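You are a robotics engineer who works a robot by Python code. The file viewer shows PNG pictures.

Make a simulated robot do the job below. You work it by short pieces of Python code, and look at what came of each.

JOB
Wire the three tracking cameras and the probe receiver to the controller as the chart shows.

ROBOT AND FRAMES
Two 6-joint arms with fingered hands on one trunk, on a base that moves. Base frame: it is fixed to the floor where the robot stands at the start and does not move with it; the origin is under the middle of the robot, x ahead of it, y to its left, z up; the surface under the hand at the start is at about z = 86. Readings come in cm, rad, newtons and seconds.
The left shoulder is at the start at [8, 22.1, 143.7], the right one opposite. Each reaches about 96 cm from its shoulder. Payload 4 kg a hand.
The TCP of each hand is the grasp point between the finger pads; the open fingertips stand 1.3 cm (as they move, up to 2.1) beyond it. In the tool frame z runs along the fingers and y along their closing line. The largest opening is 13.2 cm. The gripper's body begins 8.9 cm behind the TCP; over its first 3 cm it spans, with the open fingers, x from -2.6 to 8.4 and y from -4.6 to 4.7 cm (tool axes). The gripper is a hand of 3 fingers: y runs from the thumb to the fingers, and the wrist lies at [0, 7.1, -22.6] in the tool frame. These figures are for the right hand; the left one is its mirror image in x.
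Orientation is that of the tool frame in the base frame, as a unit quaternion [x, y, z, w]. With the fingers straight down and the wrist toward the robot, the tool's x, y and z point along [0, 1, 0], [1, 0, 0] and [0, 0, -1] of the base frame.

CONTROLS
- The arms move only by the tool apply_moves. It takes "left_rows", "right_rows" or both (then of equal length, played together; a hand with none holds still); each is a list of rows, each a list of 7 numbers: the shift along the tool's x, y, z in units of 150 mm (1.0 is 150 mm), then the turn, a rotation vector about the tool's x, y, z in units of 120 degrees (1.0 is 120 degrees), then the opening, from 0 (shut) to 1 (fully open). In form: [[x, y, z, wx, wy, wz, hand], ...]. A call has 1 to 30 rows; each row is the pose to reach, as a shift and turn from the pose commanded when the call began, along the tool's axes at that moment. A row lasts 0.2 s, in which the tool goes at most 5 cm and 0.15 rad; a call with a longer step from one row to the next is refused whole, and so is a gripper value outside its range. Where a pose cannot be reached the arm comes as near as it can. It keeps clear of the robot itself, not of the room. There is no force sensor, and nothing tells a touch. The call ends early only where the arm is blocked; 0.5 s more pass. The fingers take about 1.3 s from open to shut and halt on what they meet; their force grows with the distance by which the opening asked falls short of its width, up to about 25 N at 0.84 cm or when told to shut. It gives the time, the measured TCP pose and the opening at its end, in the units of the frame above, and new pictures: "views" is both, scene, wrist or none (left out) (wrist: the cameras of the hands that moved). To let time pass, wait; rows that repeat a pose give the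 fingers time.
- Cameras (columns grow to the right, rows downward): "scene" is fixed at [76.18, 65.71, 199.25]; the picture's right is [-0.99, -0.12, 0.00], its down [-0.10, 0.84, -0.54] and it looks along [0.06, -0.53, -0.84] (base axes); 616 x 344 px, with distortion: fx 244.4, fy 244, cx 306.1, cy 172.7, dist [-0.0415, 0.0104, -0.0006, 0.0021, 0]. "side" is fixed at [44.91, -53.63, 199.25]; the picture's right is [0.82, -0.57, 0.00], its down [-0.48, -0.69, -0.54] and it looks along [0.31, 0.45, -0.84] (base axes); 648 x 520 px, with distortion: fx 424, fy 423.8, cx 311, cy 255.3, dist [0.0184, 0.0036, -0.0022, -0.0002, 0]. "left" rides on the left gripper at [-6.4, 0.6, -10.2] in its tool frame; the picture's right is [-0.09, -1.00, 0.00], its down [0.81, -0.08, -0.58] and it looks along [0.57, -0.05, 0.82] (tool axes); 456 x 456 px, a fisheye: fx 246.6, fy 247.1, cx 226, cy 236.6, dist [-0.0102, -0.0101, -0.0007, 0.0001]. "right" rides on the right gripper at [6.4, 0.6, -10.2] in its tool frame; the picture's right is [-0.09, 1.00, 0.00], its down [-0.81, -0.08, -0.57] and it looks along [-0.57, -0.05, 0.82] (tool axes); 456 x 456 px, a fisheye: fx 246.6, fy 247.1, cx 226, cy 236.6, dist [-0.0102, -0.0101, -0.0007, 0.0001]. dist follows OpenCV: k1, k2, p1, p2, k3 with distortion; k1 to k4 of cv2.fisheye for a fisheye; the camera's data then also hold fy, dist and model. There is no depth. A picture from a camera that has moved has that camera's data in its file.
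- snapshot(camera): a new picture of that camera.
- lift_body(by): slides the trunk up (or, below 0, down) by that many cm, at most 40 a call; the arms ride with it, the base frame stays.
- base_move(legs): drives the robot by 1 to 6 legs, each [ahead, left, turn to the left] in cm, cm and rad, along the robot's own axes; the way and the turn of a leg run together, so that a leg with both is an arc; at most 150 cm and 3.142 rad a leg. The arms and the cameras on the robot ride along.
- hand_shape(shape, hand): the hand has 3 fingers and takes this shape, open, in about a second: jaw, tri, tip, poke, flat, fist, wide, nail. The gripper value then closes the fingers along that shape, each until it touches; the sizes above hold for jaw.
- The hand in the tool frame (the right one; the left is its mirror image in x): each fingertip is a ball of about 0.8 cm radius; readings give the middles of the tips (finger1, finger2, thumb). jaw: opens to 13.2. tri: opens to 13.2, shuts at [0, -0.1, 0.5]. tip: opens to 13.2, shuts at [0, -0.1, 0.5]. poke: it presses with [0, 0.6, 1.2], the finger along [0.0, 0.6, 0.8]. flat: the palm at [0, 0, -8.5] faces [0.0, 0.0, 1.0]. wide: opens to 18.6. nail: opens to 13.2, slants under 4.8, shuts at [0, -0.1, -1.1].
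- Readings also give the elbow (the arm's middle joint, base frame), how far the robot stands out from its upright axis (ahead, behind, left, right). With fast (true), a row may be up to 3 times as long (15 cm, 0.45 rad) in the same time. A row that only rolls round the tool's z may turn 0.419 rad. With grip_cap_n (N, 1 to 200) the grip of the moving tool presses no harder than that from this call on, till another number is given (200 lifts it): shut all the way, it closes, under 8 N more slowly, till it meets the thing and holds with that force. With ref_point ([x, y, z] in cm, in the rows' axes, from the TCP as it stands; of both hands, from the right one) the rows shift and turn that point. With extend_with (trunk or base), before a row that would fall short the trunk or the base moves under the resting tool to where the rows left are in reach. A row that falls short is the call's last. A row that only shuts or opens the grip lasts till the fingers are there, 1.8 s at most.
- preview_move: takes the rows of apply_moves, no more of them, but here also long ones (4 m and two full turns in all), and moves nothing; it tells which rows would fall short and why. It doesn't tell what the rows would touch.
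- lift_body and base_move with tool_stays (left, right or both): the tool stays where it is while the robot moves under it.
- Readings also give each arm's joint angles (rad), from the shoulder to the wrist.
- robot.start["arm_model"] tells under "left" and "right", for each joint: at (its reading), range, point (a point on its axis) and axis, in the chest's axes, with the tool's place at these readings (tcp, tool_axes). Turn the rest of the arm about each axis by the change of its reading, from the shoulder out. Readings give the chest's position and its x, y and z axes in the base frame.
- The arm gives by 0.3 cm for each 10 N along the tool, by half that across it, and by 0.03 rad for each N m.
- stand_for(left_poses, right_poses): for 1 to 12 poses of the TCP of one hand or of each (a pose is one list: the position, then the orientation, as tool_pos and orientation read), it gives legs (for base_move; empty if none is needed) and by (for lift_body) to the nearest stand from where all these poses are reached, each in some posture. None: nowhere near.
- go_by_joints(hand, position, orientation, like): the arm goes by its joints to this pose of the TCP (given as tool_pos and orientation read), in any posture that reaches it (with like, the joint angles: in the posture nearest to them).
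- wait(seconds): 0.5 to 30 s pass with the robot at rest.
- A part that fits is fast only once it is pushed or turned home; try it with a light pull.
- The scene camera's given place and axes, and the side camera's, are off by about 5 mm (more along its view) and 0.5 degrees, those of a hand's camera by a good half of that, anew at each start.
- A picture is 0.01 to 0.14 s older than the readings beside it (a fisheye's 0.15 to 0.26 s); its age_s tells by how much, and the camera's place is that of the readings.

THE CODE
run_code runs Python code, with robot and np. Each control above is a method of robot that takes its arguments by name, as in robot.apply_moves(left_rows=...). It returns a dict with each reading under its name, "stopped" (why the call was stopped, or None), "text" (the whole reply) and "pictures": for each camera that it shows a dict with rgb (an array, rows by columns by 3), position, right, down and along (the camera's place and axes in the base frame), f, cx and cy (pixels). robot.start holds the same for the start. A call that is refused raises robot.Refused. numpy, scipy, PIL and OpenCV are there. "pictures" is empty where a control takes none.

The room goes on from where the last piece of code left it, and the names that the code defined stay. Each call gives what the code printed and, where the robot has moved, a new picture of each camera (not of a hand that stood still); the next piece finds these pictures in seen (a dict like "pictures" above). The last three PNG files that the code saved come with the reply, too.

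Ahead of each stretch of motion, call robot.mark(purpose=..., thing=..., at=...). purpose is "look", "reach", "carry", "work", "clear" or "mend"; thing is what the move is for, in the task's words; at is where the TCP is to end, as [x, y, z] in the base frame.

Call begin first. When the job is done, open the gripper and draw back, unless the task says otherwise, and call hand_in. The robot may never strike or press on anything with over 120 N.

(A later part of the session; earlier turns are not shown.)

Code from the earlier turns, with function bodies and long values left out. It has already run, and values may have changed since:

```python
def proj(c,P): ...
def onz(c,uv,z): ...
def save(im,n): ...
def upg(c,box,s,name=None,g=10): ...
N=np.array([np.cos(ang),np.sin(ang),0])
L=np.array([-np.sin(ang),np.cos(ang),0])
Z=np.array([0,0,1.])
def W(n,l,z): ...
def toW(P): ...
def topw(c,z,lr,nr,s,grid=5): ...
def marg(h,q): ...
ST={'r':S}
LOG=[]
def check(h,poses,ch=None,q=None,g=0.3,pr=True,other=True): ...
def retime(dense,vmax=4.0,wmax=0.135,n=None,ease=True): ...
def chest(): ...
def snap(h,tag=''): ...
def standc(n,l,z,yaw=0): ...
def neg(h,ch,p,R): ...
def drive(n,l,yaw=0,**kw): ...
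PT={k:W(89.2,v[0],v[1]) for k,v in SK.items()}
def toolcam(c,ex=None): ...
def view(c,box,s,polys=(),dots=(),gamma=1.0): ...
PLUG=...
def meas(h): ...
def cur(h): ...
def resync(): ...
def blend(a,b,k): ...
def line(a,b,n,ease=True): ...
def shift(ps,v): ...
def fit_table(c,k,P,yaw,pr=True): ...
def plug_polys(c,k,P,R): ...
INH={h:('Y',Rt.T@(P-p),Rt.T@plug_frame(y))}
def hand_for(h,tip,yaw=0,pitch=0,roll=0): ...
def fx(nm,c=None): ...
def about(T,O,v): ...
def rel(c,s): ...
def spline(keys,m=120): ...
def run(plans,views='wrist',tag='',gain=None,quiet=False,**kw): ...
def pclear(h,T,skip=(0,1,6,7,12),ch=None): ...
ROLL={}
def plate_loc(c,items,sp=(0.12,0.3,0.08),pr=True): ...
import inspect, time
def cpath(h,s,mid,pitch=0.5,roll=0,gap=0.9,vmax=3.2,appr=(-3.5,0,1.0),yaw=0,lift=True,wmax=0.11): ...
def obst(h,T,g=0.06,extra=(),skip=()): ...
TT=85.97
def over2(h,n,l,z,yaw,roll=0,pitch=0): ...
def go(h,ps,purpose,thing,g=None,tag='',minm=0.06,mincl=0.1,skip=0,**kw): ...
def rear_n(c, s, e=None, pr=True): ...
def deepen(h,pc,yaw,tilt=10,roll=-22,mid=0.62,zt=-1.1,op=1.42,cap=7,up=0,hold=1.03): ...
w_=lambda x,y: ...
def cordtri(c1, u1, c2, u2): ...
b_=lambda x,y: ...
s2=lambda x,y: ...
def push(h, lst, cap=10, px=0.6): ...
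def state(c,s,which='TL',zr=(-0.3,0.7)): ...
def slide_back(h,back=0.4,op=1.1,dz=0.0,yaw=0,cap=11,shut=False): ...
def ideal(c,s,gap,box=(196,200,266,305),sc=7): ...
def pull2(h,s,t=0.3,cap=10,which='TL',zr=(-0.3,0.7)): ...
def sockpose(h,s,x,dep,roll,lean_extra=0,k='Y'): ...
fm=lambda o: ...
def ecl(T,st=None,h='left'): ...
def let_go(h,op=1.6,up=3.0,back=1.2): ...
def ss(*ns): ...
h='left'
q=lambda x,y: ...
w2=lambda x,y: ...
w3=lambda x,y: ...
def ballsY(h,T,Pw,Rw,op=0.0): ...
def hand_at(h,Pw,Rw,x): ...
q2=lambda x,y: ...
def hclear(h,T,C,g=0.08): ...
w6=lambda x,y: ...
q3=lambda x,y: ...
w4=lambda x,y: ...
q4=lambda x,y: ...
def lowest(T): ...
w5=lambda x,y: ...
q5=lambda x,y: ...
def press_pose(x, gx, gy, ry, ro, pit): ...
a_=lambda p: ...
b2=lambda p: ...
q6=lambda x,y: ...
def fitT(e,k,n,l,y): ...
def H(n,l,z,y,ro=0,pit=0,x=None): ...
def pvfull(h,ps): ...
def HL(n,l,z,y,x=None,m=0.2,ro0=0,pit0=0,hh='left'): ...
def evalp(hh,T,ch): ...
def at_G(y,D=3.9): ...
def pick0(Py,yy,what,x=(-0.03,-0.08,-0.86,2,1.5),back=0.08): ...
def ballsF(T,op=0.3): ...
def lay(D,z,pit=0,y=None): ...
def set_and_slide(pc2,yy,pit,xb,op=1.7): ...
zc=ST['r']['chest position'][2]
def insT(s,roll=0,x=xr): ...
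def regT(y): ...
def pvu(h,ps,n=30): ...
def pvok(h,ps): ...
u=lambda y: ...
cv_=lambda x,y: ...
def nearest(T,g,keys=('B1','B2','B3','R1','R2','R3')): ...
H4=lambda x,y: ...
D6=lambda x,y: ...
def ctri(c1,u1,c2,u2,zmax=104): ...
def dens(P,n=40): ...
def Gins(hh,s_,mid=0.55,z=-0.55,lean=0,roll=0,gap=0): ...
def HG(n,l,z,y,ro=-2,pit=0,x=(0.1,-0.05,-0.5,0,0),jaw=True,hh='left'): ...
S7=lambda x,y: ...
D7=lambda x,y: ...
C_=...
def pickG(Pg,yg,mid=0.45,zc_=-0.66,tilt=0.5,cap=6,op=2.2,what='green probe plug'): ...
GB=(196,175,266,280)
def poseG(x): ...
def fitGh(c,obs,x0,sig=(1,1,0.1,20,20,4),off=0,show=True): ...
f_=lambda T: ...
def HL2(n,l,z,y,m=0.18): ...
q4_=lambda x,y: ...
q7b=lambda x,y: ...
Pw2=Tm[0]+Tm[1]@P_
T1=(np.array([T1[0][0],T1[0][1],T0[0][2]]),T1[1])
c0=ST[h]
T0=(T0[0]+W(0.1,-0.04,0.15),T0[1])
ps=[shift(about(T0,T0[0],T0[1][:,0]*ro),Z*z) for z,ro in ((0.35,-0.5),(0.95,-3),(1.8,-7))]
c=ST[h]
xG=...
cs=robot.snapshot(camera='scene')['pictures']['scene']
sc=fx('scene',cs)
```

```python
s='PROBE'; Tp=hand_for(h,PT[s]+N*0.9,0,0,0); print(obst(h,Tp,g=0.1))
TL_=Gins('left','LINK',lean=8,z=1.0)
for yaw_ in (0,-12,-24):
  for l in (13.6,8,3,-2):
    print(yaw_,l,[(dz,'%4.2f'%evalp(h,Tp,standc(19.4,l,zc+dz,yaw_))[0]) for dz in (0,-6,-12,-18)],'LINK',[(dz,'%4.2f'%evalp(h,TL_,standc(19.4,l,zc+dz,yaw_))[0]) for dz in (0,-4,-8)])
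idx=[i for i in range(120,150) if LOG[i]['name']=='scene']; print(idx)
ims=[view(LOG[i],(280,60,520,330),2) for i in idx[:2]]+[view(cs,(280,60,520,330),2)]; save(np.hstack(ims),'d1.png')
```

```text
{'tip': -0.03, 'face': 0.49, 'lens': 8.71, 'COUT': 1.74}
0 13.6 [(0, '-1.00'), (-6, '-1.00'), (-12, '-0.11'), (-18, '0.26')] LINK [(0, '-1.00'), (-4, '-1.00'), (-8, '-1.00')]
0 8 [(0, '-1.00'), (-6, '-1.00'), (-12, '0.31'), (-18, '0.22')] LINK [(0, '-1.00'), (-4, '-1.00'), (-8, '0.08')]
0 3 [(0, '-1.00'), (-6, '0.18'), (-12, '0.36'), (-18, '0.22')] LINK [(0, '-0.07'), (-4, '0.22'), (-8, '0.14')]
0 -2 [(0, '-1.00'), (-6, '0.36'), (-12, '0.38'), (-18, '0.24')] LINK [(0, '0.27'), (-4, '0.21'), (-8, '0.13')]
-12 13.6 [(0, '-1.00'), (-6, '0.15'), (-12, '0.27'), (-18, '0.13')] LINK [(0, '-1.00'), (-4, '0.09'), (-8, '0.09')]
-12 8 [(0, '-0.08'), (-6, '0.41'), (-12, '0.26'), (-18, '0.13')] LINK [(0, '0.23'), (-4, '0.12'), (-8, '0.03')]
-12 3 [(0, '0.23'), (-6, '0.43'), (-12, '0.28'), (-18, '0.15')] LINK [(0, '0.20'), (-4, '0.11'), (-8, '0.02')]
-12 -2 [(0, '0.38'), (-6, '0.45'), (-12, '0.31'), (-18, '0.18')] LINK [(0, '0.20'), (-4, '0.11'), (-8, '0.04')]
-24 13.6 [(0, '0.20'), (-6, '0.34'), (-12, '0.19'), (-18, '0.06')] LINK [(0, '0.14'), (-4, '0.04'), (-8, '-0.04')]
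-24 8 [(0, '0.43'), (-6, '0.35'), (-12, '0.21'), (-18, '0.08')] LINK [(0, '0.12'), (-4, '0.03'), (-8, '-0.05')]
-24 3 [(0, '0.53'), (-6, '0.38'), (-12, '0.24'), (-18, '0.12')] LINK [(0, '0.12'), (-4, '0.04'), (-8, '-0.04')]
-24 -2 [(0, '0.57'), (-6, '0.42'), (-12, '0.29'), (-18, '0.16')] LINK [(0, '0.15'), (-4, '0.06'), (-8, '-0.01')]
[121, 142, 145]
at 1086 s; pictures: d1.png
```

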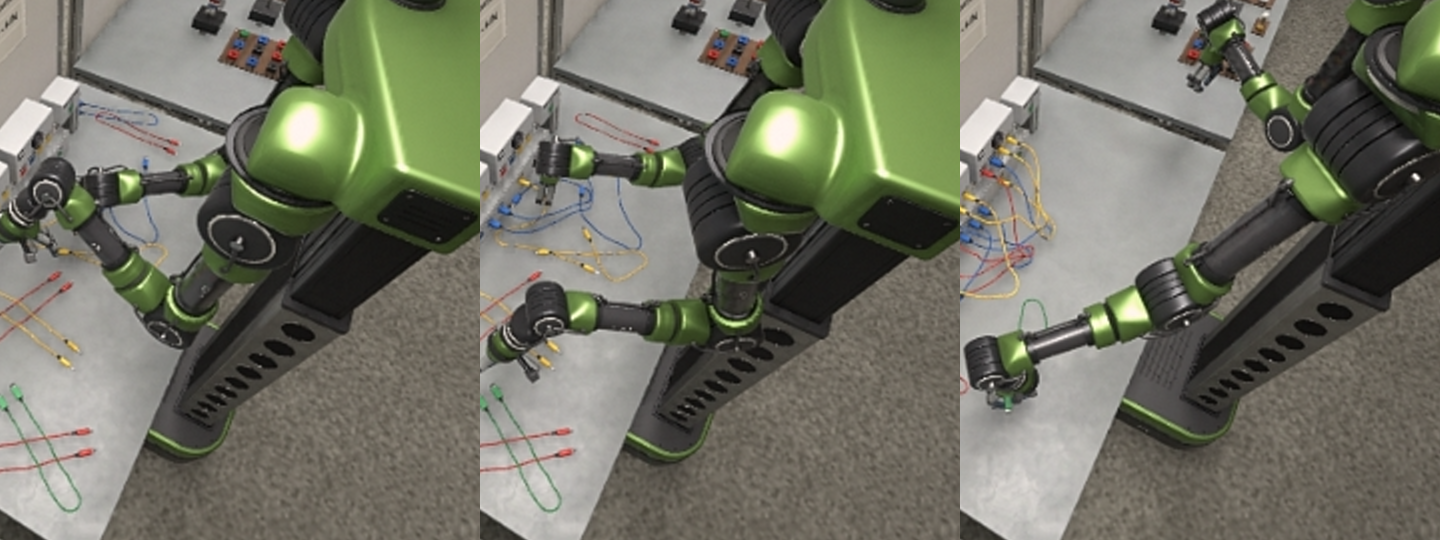

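```python
for p in [(405,282),(360,262),(418,265),(410,218)]: print(p,[toW(onz(sc,np.array(p,float),z_)).round(0).tolist() for z_ in (10,20)])
Tg=HG(58,45,0.41,85); Tg2=HG(58,45,0.41,65)
for n_ in (23,26.5):
 for yaw_ in (0,-8,-15):
  for l in (13.6,9):
    print(n_,yaw_,l,[(dz,)+tuple('%4.2f'%evalp(h,T,standc(n_,l,zc+dz,yaw_))[0] for T in (Tp,TL_,Tg,Tg2)) for dz in (0,-4)])
```

```text
(405, 282) [[-4.0, 31.0, 10.0], [-2.0, 34.0, 20.0]]
(360, 262) [[30.0, 34.0, 10.0], [30.0, 37.0, 20.0]]
(418, 265) [[-9.0, 15.0, 10.0], [-6.0, 19.0, 20.0]]
(410, 218) [[7.0, -19.0, 10.0], [9.0, -13.0, 20.0]]
23 0 13.6 [(0, '-1.00', '-1.00', '-0.02', '0.07'), (-4, '-1.00', '-1.00', '-0.14', '-0.04')]
23 0 9 [(0, '-1.00', '-0.14', '0.02', '0.13'), (-4, '0.05', '0.19', '-0.10', '0.02')]
23 -8 13.6 [(0, '-1.00', '-0.02', '-0.00', '0.10'), (-4, '0.14', '0.13', '-0.12', '-0.01')]
23 -8 9 [(0, '0.09', '0.18', '0.04', '0.16'), (-4, '0.38', '0.08', '-0.07', '0.06')]
23 -15 13.6 [(0, '0.13', '0.14', '0.02', '0.14'), (-4, '0.38', '0.04', '-0.09', '0.03')]
23 -15 9 [(0, '0.36', '0.11', '0.06', '0.20'), (-4, '0.38', '0.01', '-0.04', '0.10')]
26.5 0 13.6 [(0, '-1.00', '-1.00', '-0.01', '0.08'), (-4, '0.09', '0.14', '-0.12', '-0.02')]
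26.5 0 9 [(0, '0.05', '0.18', '0.03', '0.14'), (-4, '0.36', '0.07', '-0.09', '0.04')]
26.5 -8 13.6 [(0, '0.12', '0.13', '0.02', '0.12'), (-4, '0.36', '0.03', '-0.09', '0.02')]
26.5 -8 9 [(0, '0.36', '0.09', '0.06', '0.19'), (-4, '0.35', '-0.00', '-0.05', '0.09')]
26.5 -15 13.6 [(0, '0.37', '0.05', '0.05', '0.17'), (-4, '0.31', '-0.04', '-0.06', '0.07')]
26.5 -15 9 [(0, '0.42', '0.03', '0.09', '0.24'), (-4, '0.31', '-0.06', '-0.01', '0.14')]
at 1086 s; pictures: none, as the robot has not moved
```

```python
Tg=HG(58,46,0.41,80,ro=-3)
out=[]
for n_ in (13,16,19.4,22):
 for yaw_ in (0,-8,-16,-24,-32):
  for l in (2,5,8,11,14):
    th=np.radians(-yaw_); fr=np.array([n_+29*np.cos(th)-22*np.sin(th), l-29*np.sin(th)-22*np.cos(th)]); lmin=fr[1] if fr[0]>36 else fr[1]+(36-fr[0])/max(np.tan(th),1e-3)
    m=[evalp(h,T,standc(n_,l,zc,yaw_))[0] for T in (Tp,TL_,Tg)]; m4=evalp(h,Tp,standc(n_,l,zc-5,yaw_))[0]
    out.append((round(min(max(m[0],m4),m[1],m[2]),2),n_,l,yaw_,np.round(m,2).tolist(),round(m4,2),round(lmin,1)))
out=[o_ for o_ in out if o_[-1]>-24.5]; out.sort(reverse=True)
for o_ in out[:12]: print(o_)
```

```text
(0.22, 13, 2, -32, [0.39, 0.22, 0.23], 0.5, np.float64(-15.9))
(0.2, 13, 5, -32, [0.32, 0.21, 0.2], 0.48, np.float64(-12.9))
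(0.2, 13, 2, -24, [0.15, 0.26, 0.2], 0.46, np.float64(-17.6))
(0.19, 16, 2, -24, [0.39, 0.19, 0.2], 0.46, np.float64(-24.4))
(0.17, 16, 5, -24, [0.3, 0.19, 0.17], 0.45, np.float64(-21.4))
(0.17, 13, 2, -16, [-1.0, 0.17, 0.18], 0.22, np.float64(-23.0))
(0.16, 22, 2, -8, [0.33, 0.17, 0.16], 0.43, np.float64(-23.8))
(0.16, 16, 2, -32, [0.56, 0.16, 0.24], 0.45, np.float64(-20.7))
(0.16, 13, 8, -32, [0.22, 0.21, 0.16], 0.46, np.float64(-9.9))
(0.16, 13, 5, -24, [-0.0, 0.27, 0.16], 0.39, np.float64(-14.6))
(0.15, 19.4, 5, -16, [0.3, 0.17, 0.15], 0.42, np.float64(-24.1))
(0.15, 19.4, 2, -8, [0.1, 0.24, 0.15], 0.44, np.float64(-23.8))
at 1086 s; pictures: none, as the robot has not moved
```

```python
def HL2(n,l,z,y,m=0.18,ch=None,pit0=-10):
    best=None
    for ro in np.arange(-36,25,4):
        for pit in np.arange(-22,15,4):
            cost=ro**2+(pit-pit0)**2
            if best and cost>=best[0]: continue
            T=over2(h,n,l,TT+z,y,ro,pit); q_=neg(h,ch or chest(),*T)
            if q_ is None or marg(h,q_)<m: continue
            best=(cost,T,ro,pit)
    print((n,l,z,y),best[2:],evalp(h,best[1],ch or chest())); return best[1]
C_=np.vstack([C_,np.array([W(69,27,88),W(68,24,87),W(69,20,87),W(72,25,92)])])
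keys=[HL2(60.5,58,4.2,103,0.14),HL2(61,43,5.5,66,0.16),HL2(59,28,5.5,38,0.18),HL2(52.5,15,5,24,0.18)]
ps=retime(spline([cur(h)]+keys),3.0,0.11)
print([round(min(lowest(p).values()),1) for p in ps[::3]],[hclear(h,p,C_) for p in ps[::2]])
c0=ST[h]; r=go(h,ps,'carry','green probe plug to PROBE',tag='carry',grip_cap_n=6); c=ST[h]
save(np.hstack([view(x_,GB,7,gamma=0.6) for x_ in (c0,c)]),'d1.png')
```

```text
(60.5, 58, 4.2, 103) (np.int64(-16), np.int64(-6)) (0.15254490496418516, 37.11357633946966)
(61, 43, 5.5, 66) (np.int64(-16), np.int64(-6)) (0.17417607061803597, 30.94118936772449)
(59, 28, 5.5, 38) (np.int64(-16), np.int64(-6)) (0.18844637608749348, 31.024668732718272)
(52.5, 15, 5, 24) (np.int64(-20), np.int64(-10)) (0.19161252038271392, 32.79771021997953)
[1.9, 2.9, 3.8, 4.4, 4.6, 4.5, 4.2, 3.9] [6.4, 8.7, 7.3, 5.3, 5.0, 5.7, 6.3, 8.7, 9.2, 12.2, 15.5]
left {'n': 22, 'marg': np.float64(0.1), 'at': 0, 'jstep': np.float64(0.13), 'clear': (1.7, 8, 12), 'cat': 0, 'other': np.float64(19.1), 'qend': [-0.73, -0.23, 1.77, -0.15, -1.82, -0.29]}
preview: every row is in reach
left W [51.88 14.78 91.84] err [ 0.03 -0.08  0.11] [-0.3  0.1 -0.2] open 1.34 [[-1.2, 1.24, 0.52], [1.21, 1.27, 0.41], [-0.06, -1.7, 0.36]] t 1091.3
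at 1091 s; pictures: scene, left, side, d1.png
```

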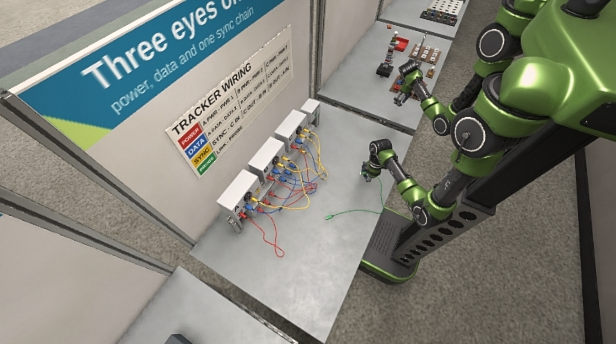

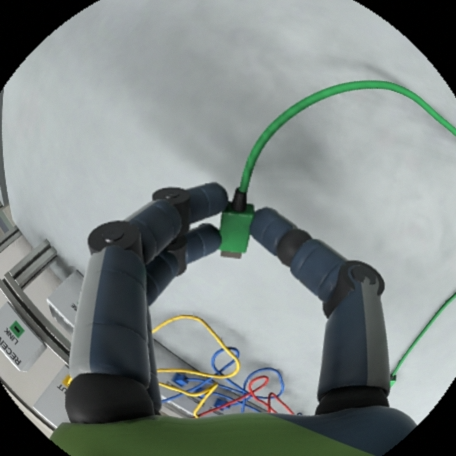

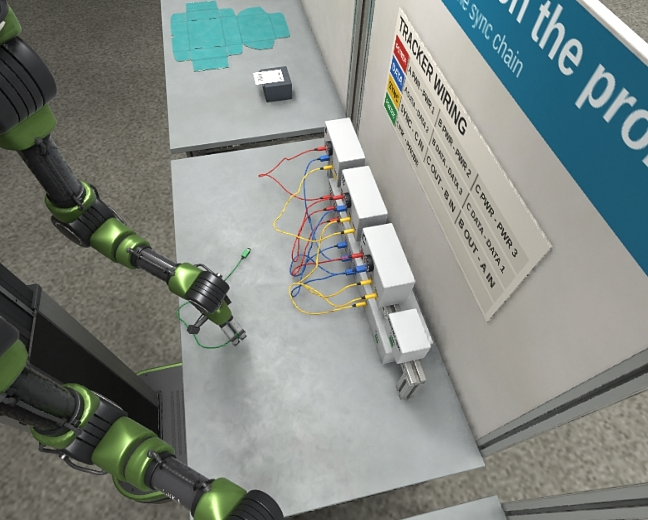

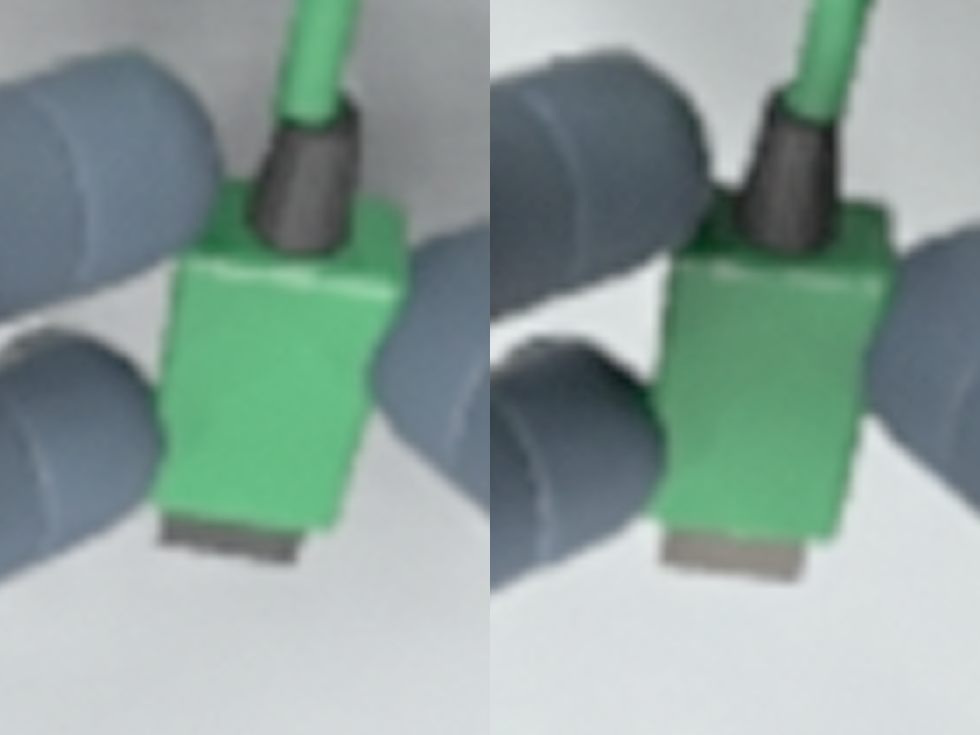

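```python
xG=fitGh(c,dict(br=(889,206),rr=(889,289),rl=(674,262),fr=(836,543),pr=(802,582),pl=(660,567)),[0.6,-0.1,0.85,0,13,2],sig=(1,1,0.04,20,10,4),off=490); INH[h]=('G',*poseG(xG))
cs=robot.snapshot(camera='scene')['pictures']['scene']; cd_=robot.snapshot(camera='side')['pictures']['side']; sc=fx('scene',cs); sd=fx('side',cd_); sd['name']='side'; sc['name']='scene'
Pa,ya=fit_table(sd,'G',onz(sd,np.array([246,253.]),TT+0.41),48); print(toW(Pa),ya)
save(topw(sc,TT+0.2,(60,-15),(92,30),12),'d1.png')
```

```text
in hand mid 0.64 y -0.14 z 0.81 yaw 0.3 tilt 12.5 roll 3.4 res [-0.2  0.8 -0.2 -0.4  0.4 -0.1 -0.6 -0.6  0.   0.1  0.6  0.1]
plug moved by [-0.31  0.03] yaw 52.7 rms 0.125 211
[57.87861092 44.0773213  86.38      ] 52.6651254809875
at 1091 s; pictures: d2.png, d1.png
```

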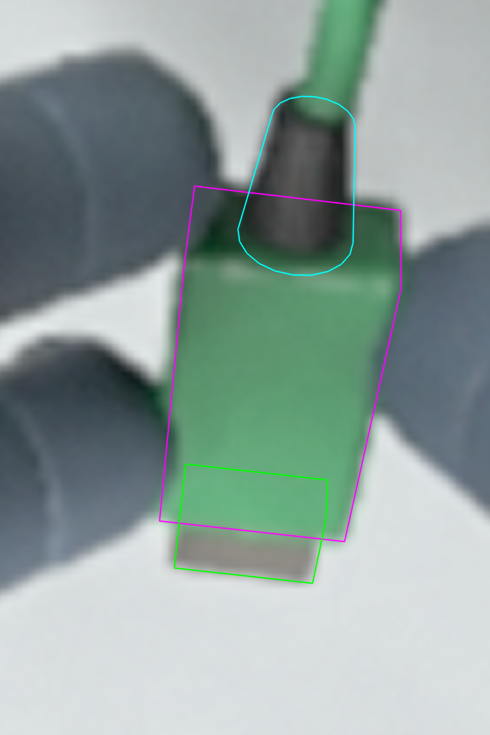

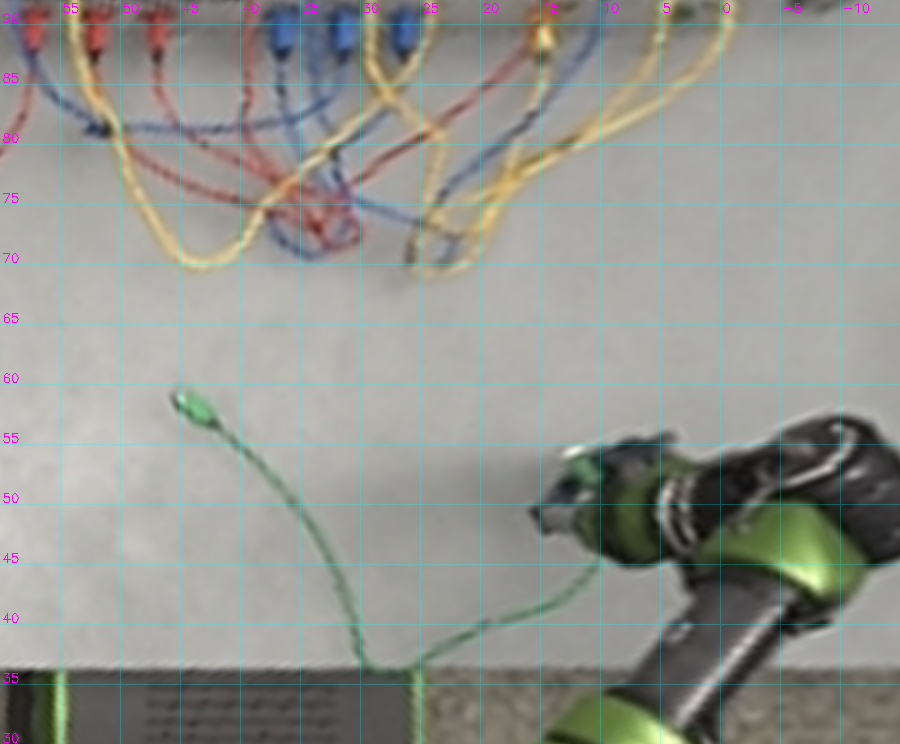

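```python
for st in ((16,5,-24),(13,2,-32),(10,2,-32)):
  ch=standc(st[0],st[1],zc,st[2]); print(st,'PROBE %.2f LINK %.2f'%(evalp(h,Tp,ch)[0],evalp(h,TL_,ch)[0]))
  for p in ((50,20),(55,20),(55,30),(60,30),(60,20),(60,10),(55,5)):
    print('  ',p,[(y,'%.2f'%evalp(h,HG(*p,0.41,y,ro=-3),ch)[0]) for y in (20,40,60,80,100,130,160)])
```

```text
(16, 5, -24) PROBE 0.30 LINK 0.19
   (50, 20) [(20, '0.23'), (40, '0.10'), (60, '0.02'), (80, '-0.01'), (100, '0.00'), (130, '0.11'), (160, '0.31')]
   (55, 20) [(20, '0.23'), (40, '0.09'), (60, '0.00'), (80, '-0.04'), (100, '-0.03'), (130, '0.09'), (160, '0.30')]
   (55, 30) [(20, '0.45'), (40, '0.27'), (60, '0.12'), (80, '0.02'), (100, '-0.04'), (130, '-0.02'), (160, '0.11')]
   (60, 30) [(20, '0.42'), (40, '0.24'), (60, '0.10'), (80, '0.00'), (100, '-0.04'), (130, '-0.01'), (160, '0.14')]
   (60, 20) [(20, '0.24'), (40, '0.10'), (60, '-0.00'), (80, '-0.05'), (100, '-0.04'), (130, '0.08'), (160, '0.29')]
   (60, 10) [(20, '0.10'), (40, '0.00'), (60, '-0.04'), (80, '-0.03'), (100, '0.03'), (130, '0.21'), (160, '0.48')]
   (55, 5) [(20, '0.03'), (40, '-0.04'), (60, '-0.04'), (80, '0.00'), (100, '0.10'), (130, '0.32'), (160, '0.62')]
(13, 2, -32) PROBE 0.39 LINK 0.22
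   (50, 20) [(20, '0.37'), (40, '0.21'), (60, '0.09'), (80, '0.01'), (100, '-0.02'), (130, '0.03'), (160, '0.18')]
   (55, 20) [(20, '0.34'), (40, '0.18'), (60, '0.06'), (80, '-0.02'), (100, '-0.04'), (130, '0.02'), (160, '0.19')]
   (55, 30) [(20, '0.56'), (40, '0.36'), (60, '0.19'), (80, '0.06'), (100, '-0.02'), (130, '-0.04'), (160, '0.06')]
   (60, 30) [(20, '0.52'), (40, '0.33'), (60, '0.17'), (80, '0.05'), (100, '-0.02'), (130, '-0.03'), (160, '0.09')]
   (60, 20) [(20, '0.33'), (40, '0.17'), (60, '0.05'), (80, '-0.03'), (100, '-0.05'), (130, '0.02'), (160, '0.20')]
   (60, 10) [(20, '0.17'), (40, '0.05'), (60, '-0.03'), (80, '-0.05'), (100, '-0.01'), (130, '0.13'), (160, '0.38')]
   (55, 5) [(20, '0.08'), (40, '-0.01'), (60, '-0.05'), (80, '-0.03'), (100, '0.04'), (130, '0.23'), (160, '0.50')]
(10, 2, -32) PROBE 0.14 LINK 0.28
   (50, 20) [(20, '0.35'), (40, '0.19'), (60, '0.07'), (80, '-0.01'), (100, '-0.04'), (130, '0.02'), (160, '0.19')]
   (55, 20) [(20, '0.34'), (40, '0.17'), (60, '0.05'), (80, '-0.03'), (100, '-0.05'), (130, '0.02'), (160, '0.20')]
   (55, 30) [(20, '0.53'), (40, '0.34'), (60, '0.17'), (80, '0.05'), (100, '-0.02'), (130, '-0.04'), (160, '0.07')]
   (60, 30) [(20, '0.50'), (40, '0.32'), (60, '0.16'), (80, '0.05'), (100, '-0.01'), (130, '-0.01'), (160, '0.11')]
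   (60, 20) [(20, '0.33'), (40, '0.17'), (60, '0.05'), (80, '-0.02'), (100, '-0.04'), (130, '0.03'), (160, '0.22')]
   (60, 10) [(20, '0.19'), (40, '0.06'), (60, '-0.02'), (80, '-0.04'), (100, '-0.01'), (130, '0.13'), (160, '0.37')]
   (55, 5) [(20, '0.10'), (40, '0.00'), (60, '-0.04'), (80, '-0.04'), (100, '0.03'), (130, '0.21'), (160, '0.48')]
at 1091 s; pictures: none, as the robot has not moved
```

```python
Tq=HL2(65,9,5.5,22,0.18,pit0=-6)
ps=retime(spline([cur(h),blend(cur(h),Tq,0.5),Tq]),2.8,0.1); print([hclear(h,p,C_) for p in ps[::2]])
c0=ST[h]; r=go(h,ps,'carry','green probe plug to PROBE',tag='carry',grip_cap_n=6); c=ST[h]
cs=robot.snapshot(camera='scene')['pictures']['scene']; sc=fx('scene',cs); save(topw(sc,TT+0.2,(60,-15),(92,30),12),'d1.png'); save(np.hstack([view(x_,GB,7,gamma=0.6) for x_ in (c0,c)]),'d2.png')
```

```text
(65, 9, 5.5, 22) (np.int64(-12), np.int64(2)) (0.19184401512488858, 35.19539126915817)
[15.7, 13.7, 11.9, 11.1]
left {'n': 8, 'marg': np.float64(0.17), 'at': 3, 'jstep': np.float64(0.08), 'clear': (3.8, 8, 12), 'cat': 0, 'other': np.float64(19.4), 'qend': [-0.75, 0.16, 1.35, -0.38, -1.82, -0.37]}
preview: every row is in reach
left W [64.12  8.77 92.17] err [-0.1   0.04  0.07] [ 0.1 -0.1  0. ] open 1.23 [[-1.2, 1.24, 0.52], [1.16, 1.3, 0.53], [-0.06, -1.7, 0.36]] t 1093.4
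at 1093 s; pictures: scene, left, side, d1.png, d2.png
```

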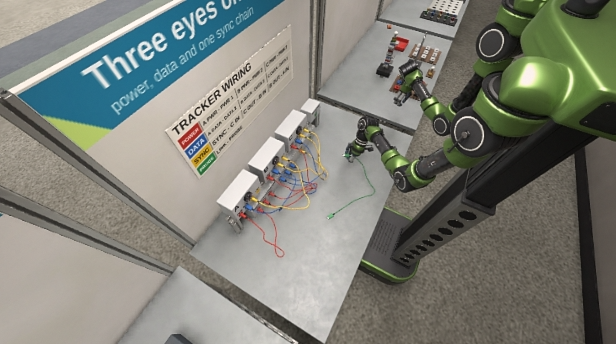

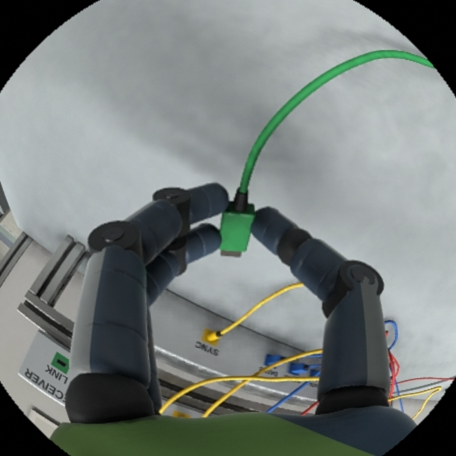

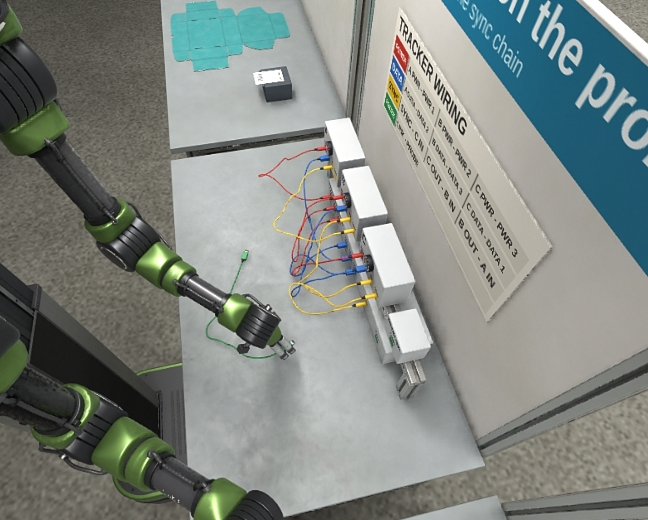

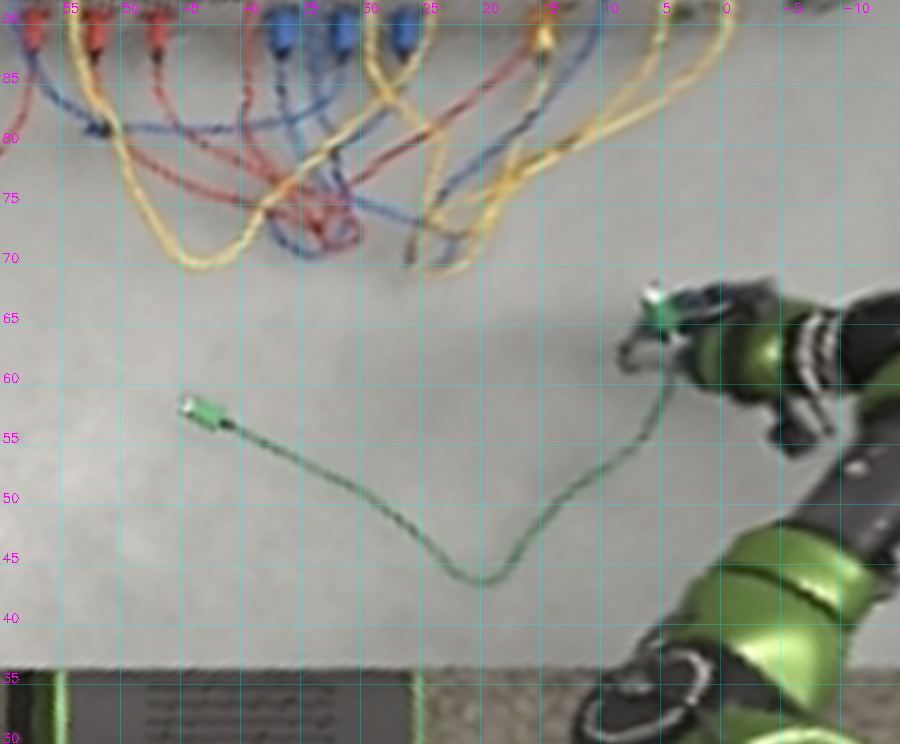

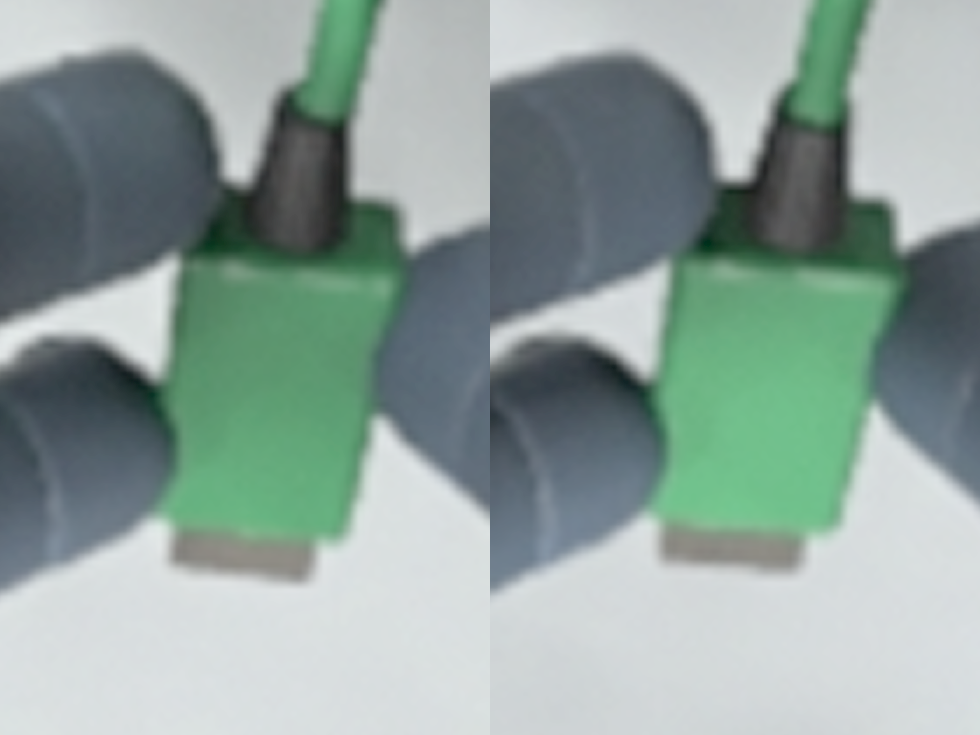

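```python
robot.mark(purpose='carry',thing='green probe plug to PROBE (stand for the green sockets)',at=W(55,-17,92.2).tolist())
c0=ST[h]; r=drive(16,5,-24); resync(); print(r['stopped'],toW(cur(h)[0]),toW(cur('right')[0]))
time.sleep(0.3); c=snap(h,'carry'); c['meas']=meas(h); c['est']=cur(h)
cs=robot.snapshot(camera='scene')['pictures']['scene']; sc=fx('scene',cs); save(topw(sc,TT+0.2,(45,-35),(92,30),12),'d1.png'); save(np.hstack([view(x_,GB,7,gamma=0.6) for x_ in (c0,c)]),'d2.png')
```

```text
base W [15.54  4.62  0.  ] -24.02 1095.5
None [ 54.88947661 -17.92709003  92.17      ] [ 25.69222317 -50.82991805 101.39      ]
at 1096 s; pictures: scene, right, left, side, d1.png, d2.png
```

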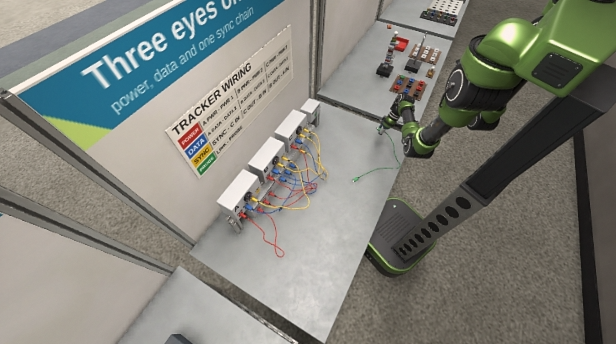

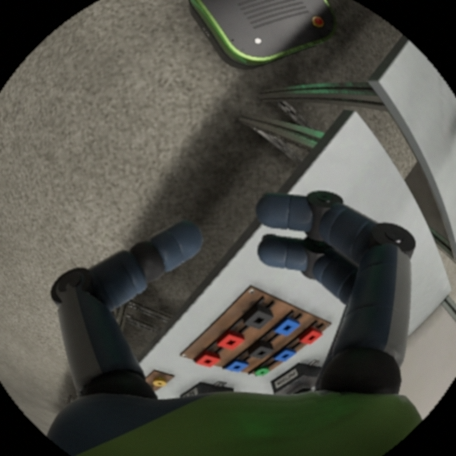

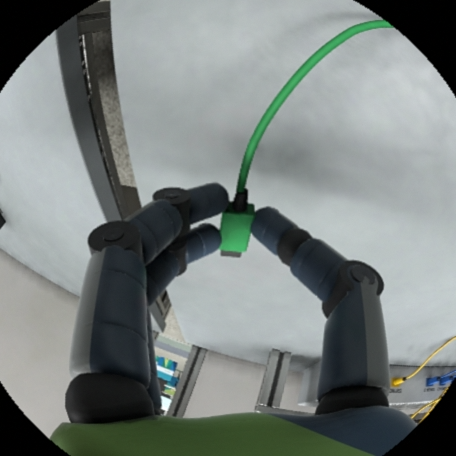

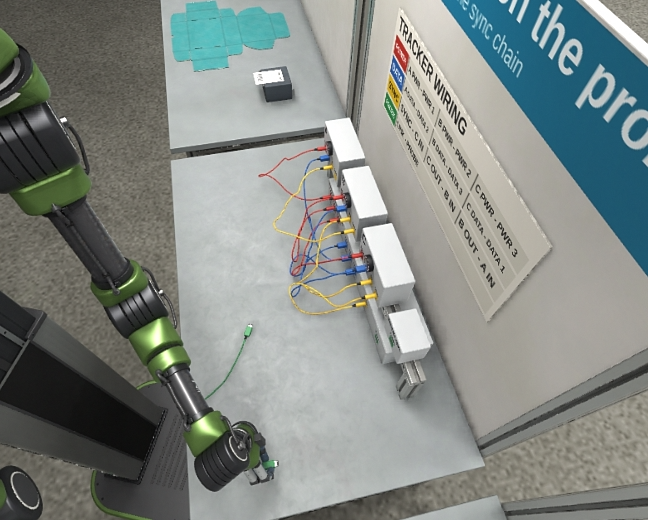

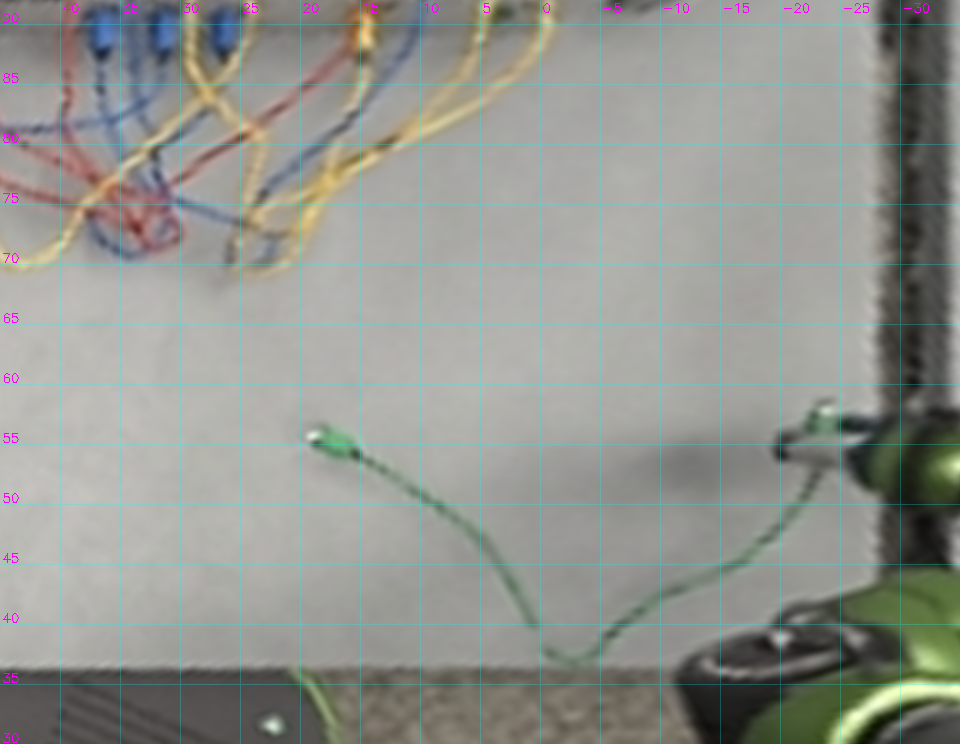

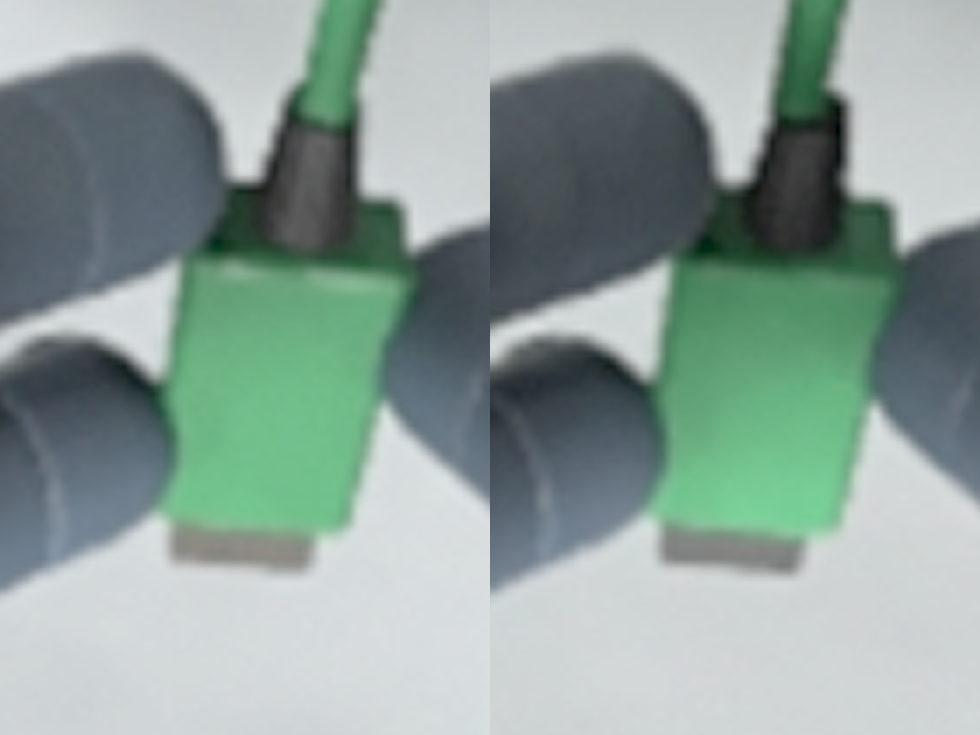

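```python
xG=fitGh(c,dict(br=(889,204),rr=(903,277),rl=(679,259),fr=(838,535),pr=(803,574),pl=(660,563)),[0.6,-0.1,0.83,0,13,0],sig=(1,1,0.04,20,10,10),off=490); INH[h]=('G',*poseG(xG))
ROLL[s]=0
mid=[HL2(66,-17,5.5,2,0.18,pit0=-2),HL2(75,-8,5.2,2,0.18,pit0=-2)]
ps=cpath(h,s,mid,pitch=0.5,roll=0,gap=0.8,lift=False,vmax=3.0,wmax=0.1,appr=(-3.2,-1.2,0.4))
d=check(h,ps); pvok(h,ps); print([hclear(h,p,C_) for p in ps[::2]]); T=hand_for(h,PT[s]+N*0.88,0,0.5,0); print(obst(h,T,g=0.1),pclear(h,T),evalp(h,T,chest()))
```

```text
in hand mid 0.58 y -0.16 z 0.79 yaw -0.5 tilt 12.8 roll 0.4 res [ 0.2 -0.1 -1.   0.2  0.9 -0.  -0.5 -0.6 -0.1  0.2  0.5  0.2]
(66, -17, 5.5, 2) (np.int64(-4), np.int64(2)) (0.18873505360834253, 41.94258906321514)
(75, -8, 5.2, 2) (np.int64(0), np.int64(-2)) (0.26312323598507525, 46.34314432667965)
left {'n': 17, 'marg': np.float64(0.17), 'at': 2, 'jstep': np.float64(0.12), 'clear': (1.6, 0, 0), 'cat': 16, 'other': np.float64(21.7), 'qend': [-0.01, 0.51, 0.76, -0.71, -1.45, -0.89]}
preview: every row is in reach
[35.9, 35.0, 33.3, 30.0, 25.8, 20.4, 15.0, 10.3, 9.5]
{'tip': 0.01, 'face': 0.44, 'lens': 8.83, 'COUT': 1.86} (0.6, 2, 26, 0.31) (0.16233522719495203, 53.30341841023344)
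at 1096 s; pictures: scene, side, d2.png
```

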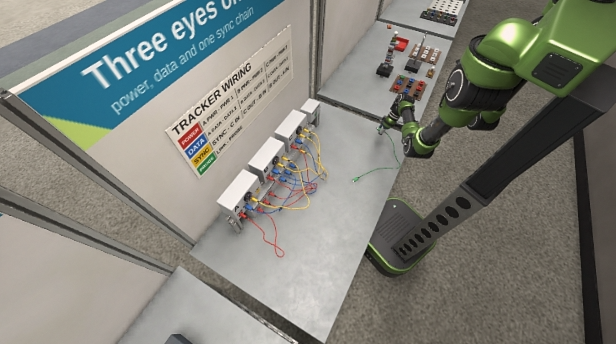

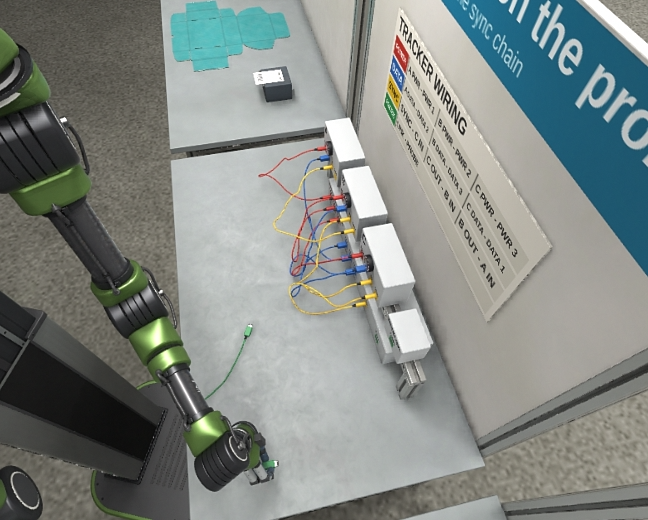

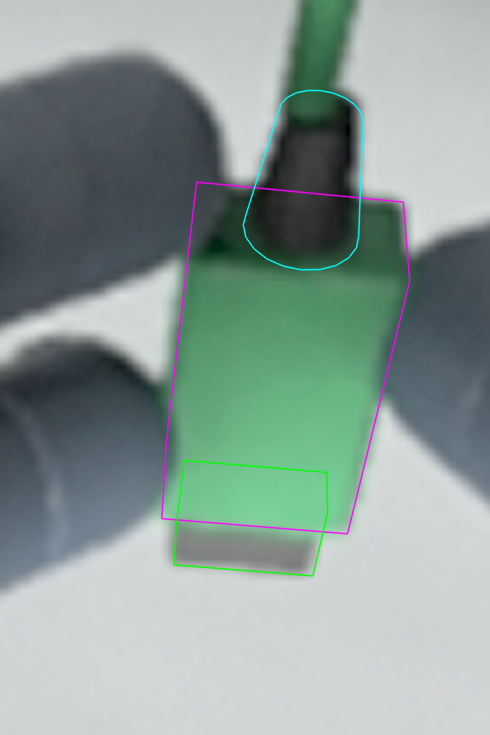

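```python
def presockG(which='TLR',zr=(0.0,0.8),more={},box=(190,175,270,300)):
    c=ST[h]; e=plate_loc(c,{s:dict(which=which,zr=zr),**more}); k,Pt,Rp=INH[h]; d=PLUG[k]; S=PT[s]; rel(c,s)
    pl=np.array([S+L*a*1.2+Z*b for a,b in((-1,-1),(-1,1),(1,1),(1,-1))]); ho=np.array([S+L*a*0.6+Z*b*0.23 for a,b in((-1,-1),(-1,1),(1,1),(1,-1))])
    save(np.hstack([view(c,box,7,gamma=0.6),view(c,box,7,gamma=0.6,polys=plug_polys(toolcam(c),k,Pt,Rp)+[(proj(e,pl),(255,255,0)),(proj(e,ho),(255,0,0))])]),'d1.png'); save(view(c,GB,7,gamma=0.6),'d2.png'); return c
r=go(h,ps,'carry','green probe plug to PROBE',tag='carry',grip_cap_n=6)
if r: c=presockG()
```

```text
left {'n': 17, 'marg': np.float64(0.17), 'at': 2, 'jstep': np.float64(0.12), 'clear': (1.6, 0, 0), 'cat': 16, 'other': np.float64(21.7), 'qend': [-0.01, 0.51, 0.76, -0.71, -1.45, -0.89]}
preview: every row is in reach
left W [85.43  6.26 90.53] err [-0.07  0.15 -0.04] [-0.1  0.1  0.1] open 1.29 [[-1.17, 1.32, 0.53], [1.1, 1.43, 0.51], [-0.06, -1.7, 0.36]] t 1099.5
loc-cmd [-0.1  -0.18 -0.15] loc-meas [-0.06 -0.25 -0.13] res {'T': 0.01, 'L': 0.01, 'R': 0.01}
tip-socket [-0.89 -0.05 -0.1 ] yaw 0.0 pitch 0.4 roll -0.1 lean 13.2
at 1100 s; pictures: scene, left, side, d1.png, d2.png
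```

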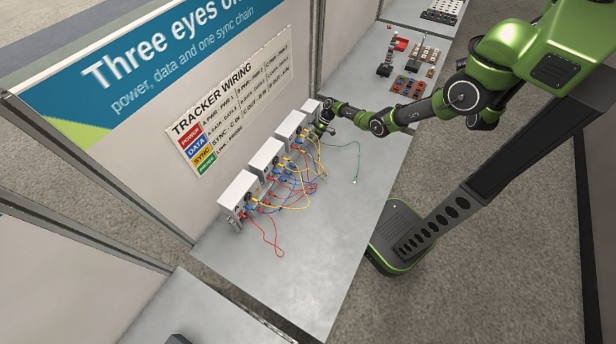

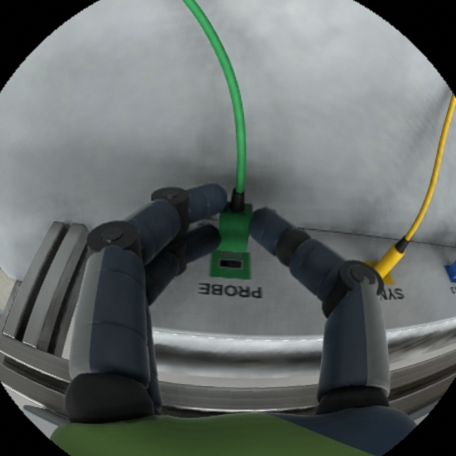

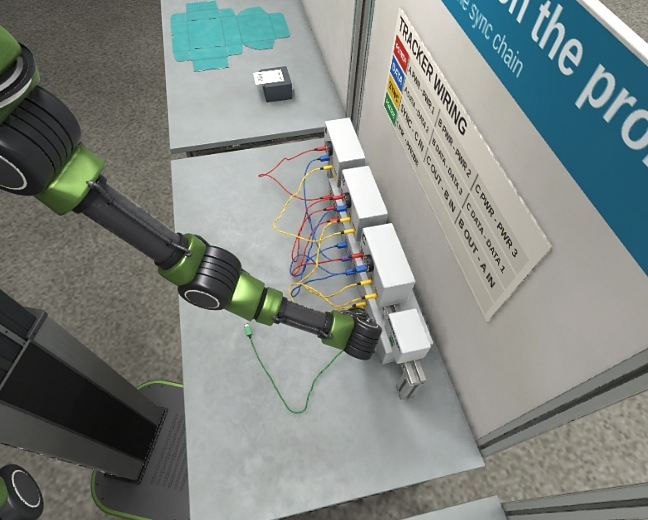

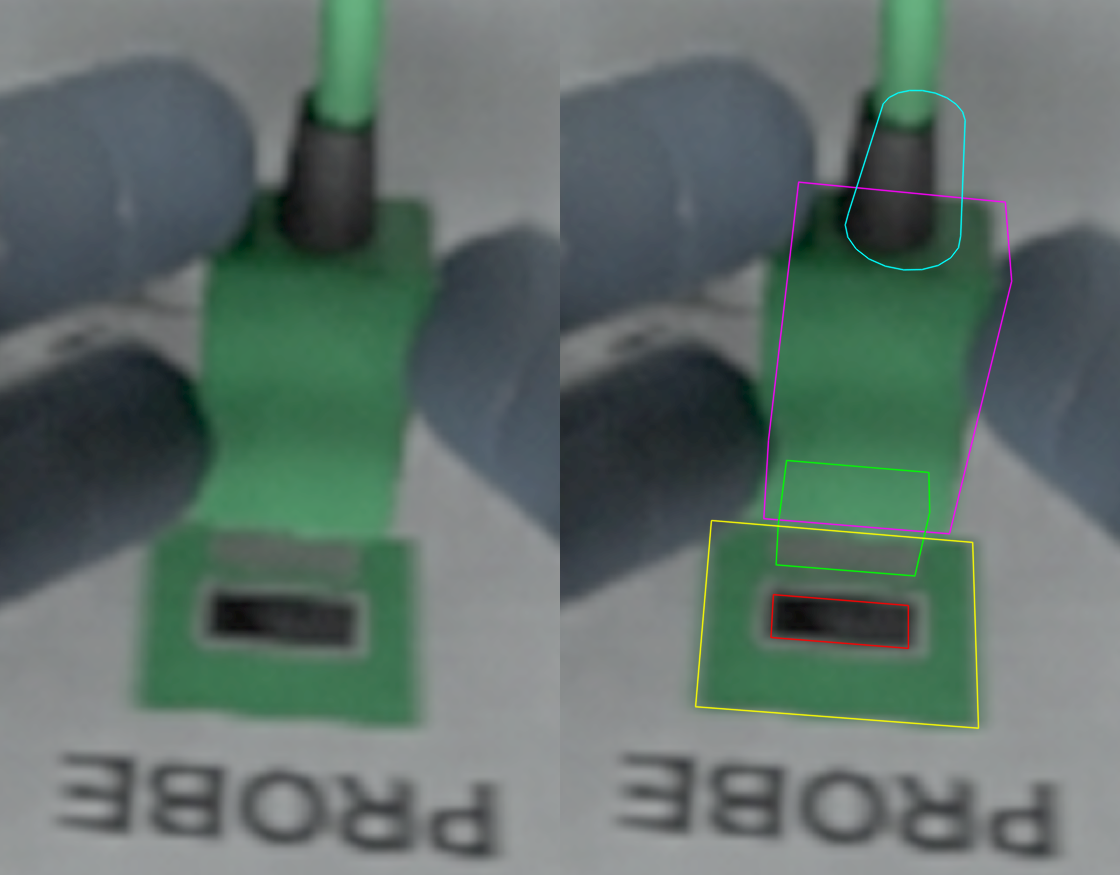

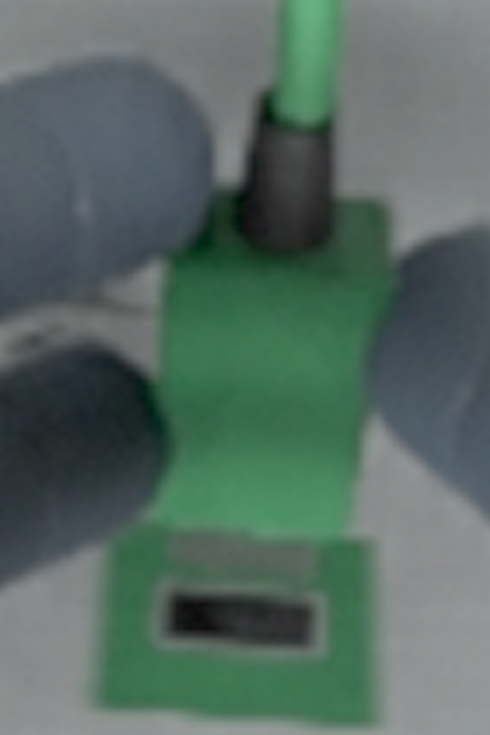

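```python
import scipy.ndimage as ndi
im=upg(c,(205,235,255,270),18,g=0).astype(float); im=np.clip((im-im.min())/(np.percentile(im,99.5)-im.min()),0,1)**0.8*255; save(im.astype(np.uint8),'d1.png')
xG=fitGh(c,dict(br=(388,203),rr=(394,279),rl=(167,262),fr=(348,538),pr=(317,577),pl=(168,568)),[0.65,-0.1,0.88,2,13,0],sig=(1,1,0.03,20,10,10)); INH[h]=('G',*poseG(xG)); o=rel(c,s)
```

```text
in hand mid 0.64 y -0.10 z 0.84 yaw 1.8 tilt 12.3 roll 2.7 res [-0.3  0.2 -1.  -0.   1.3 -0.1 -0.9 -0.6 -0.3  0.3  1.2 -0. ]
tip-socket [-0.82 -0.02 -0.11] yaw 2.3 pitch 0.8 roll 1.6 lean 13.2
at 1100 s; pictures: d1.png, d2.png
```

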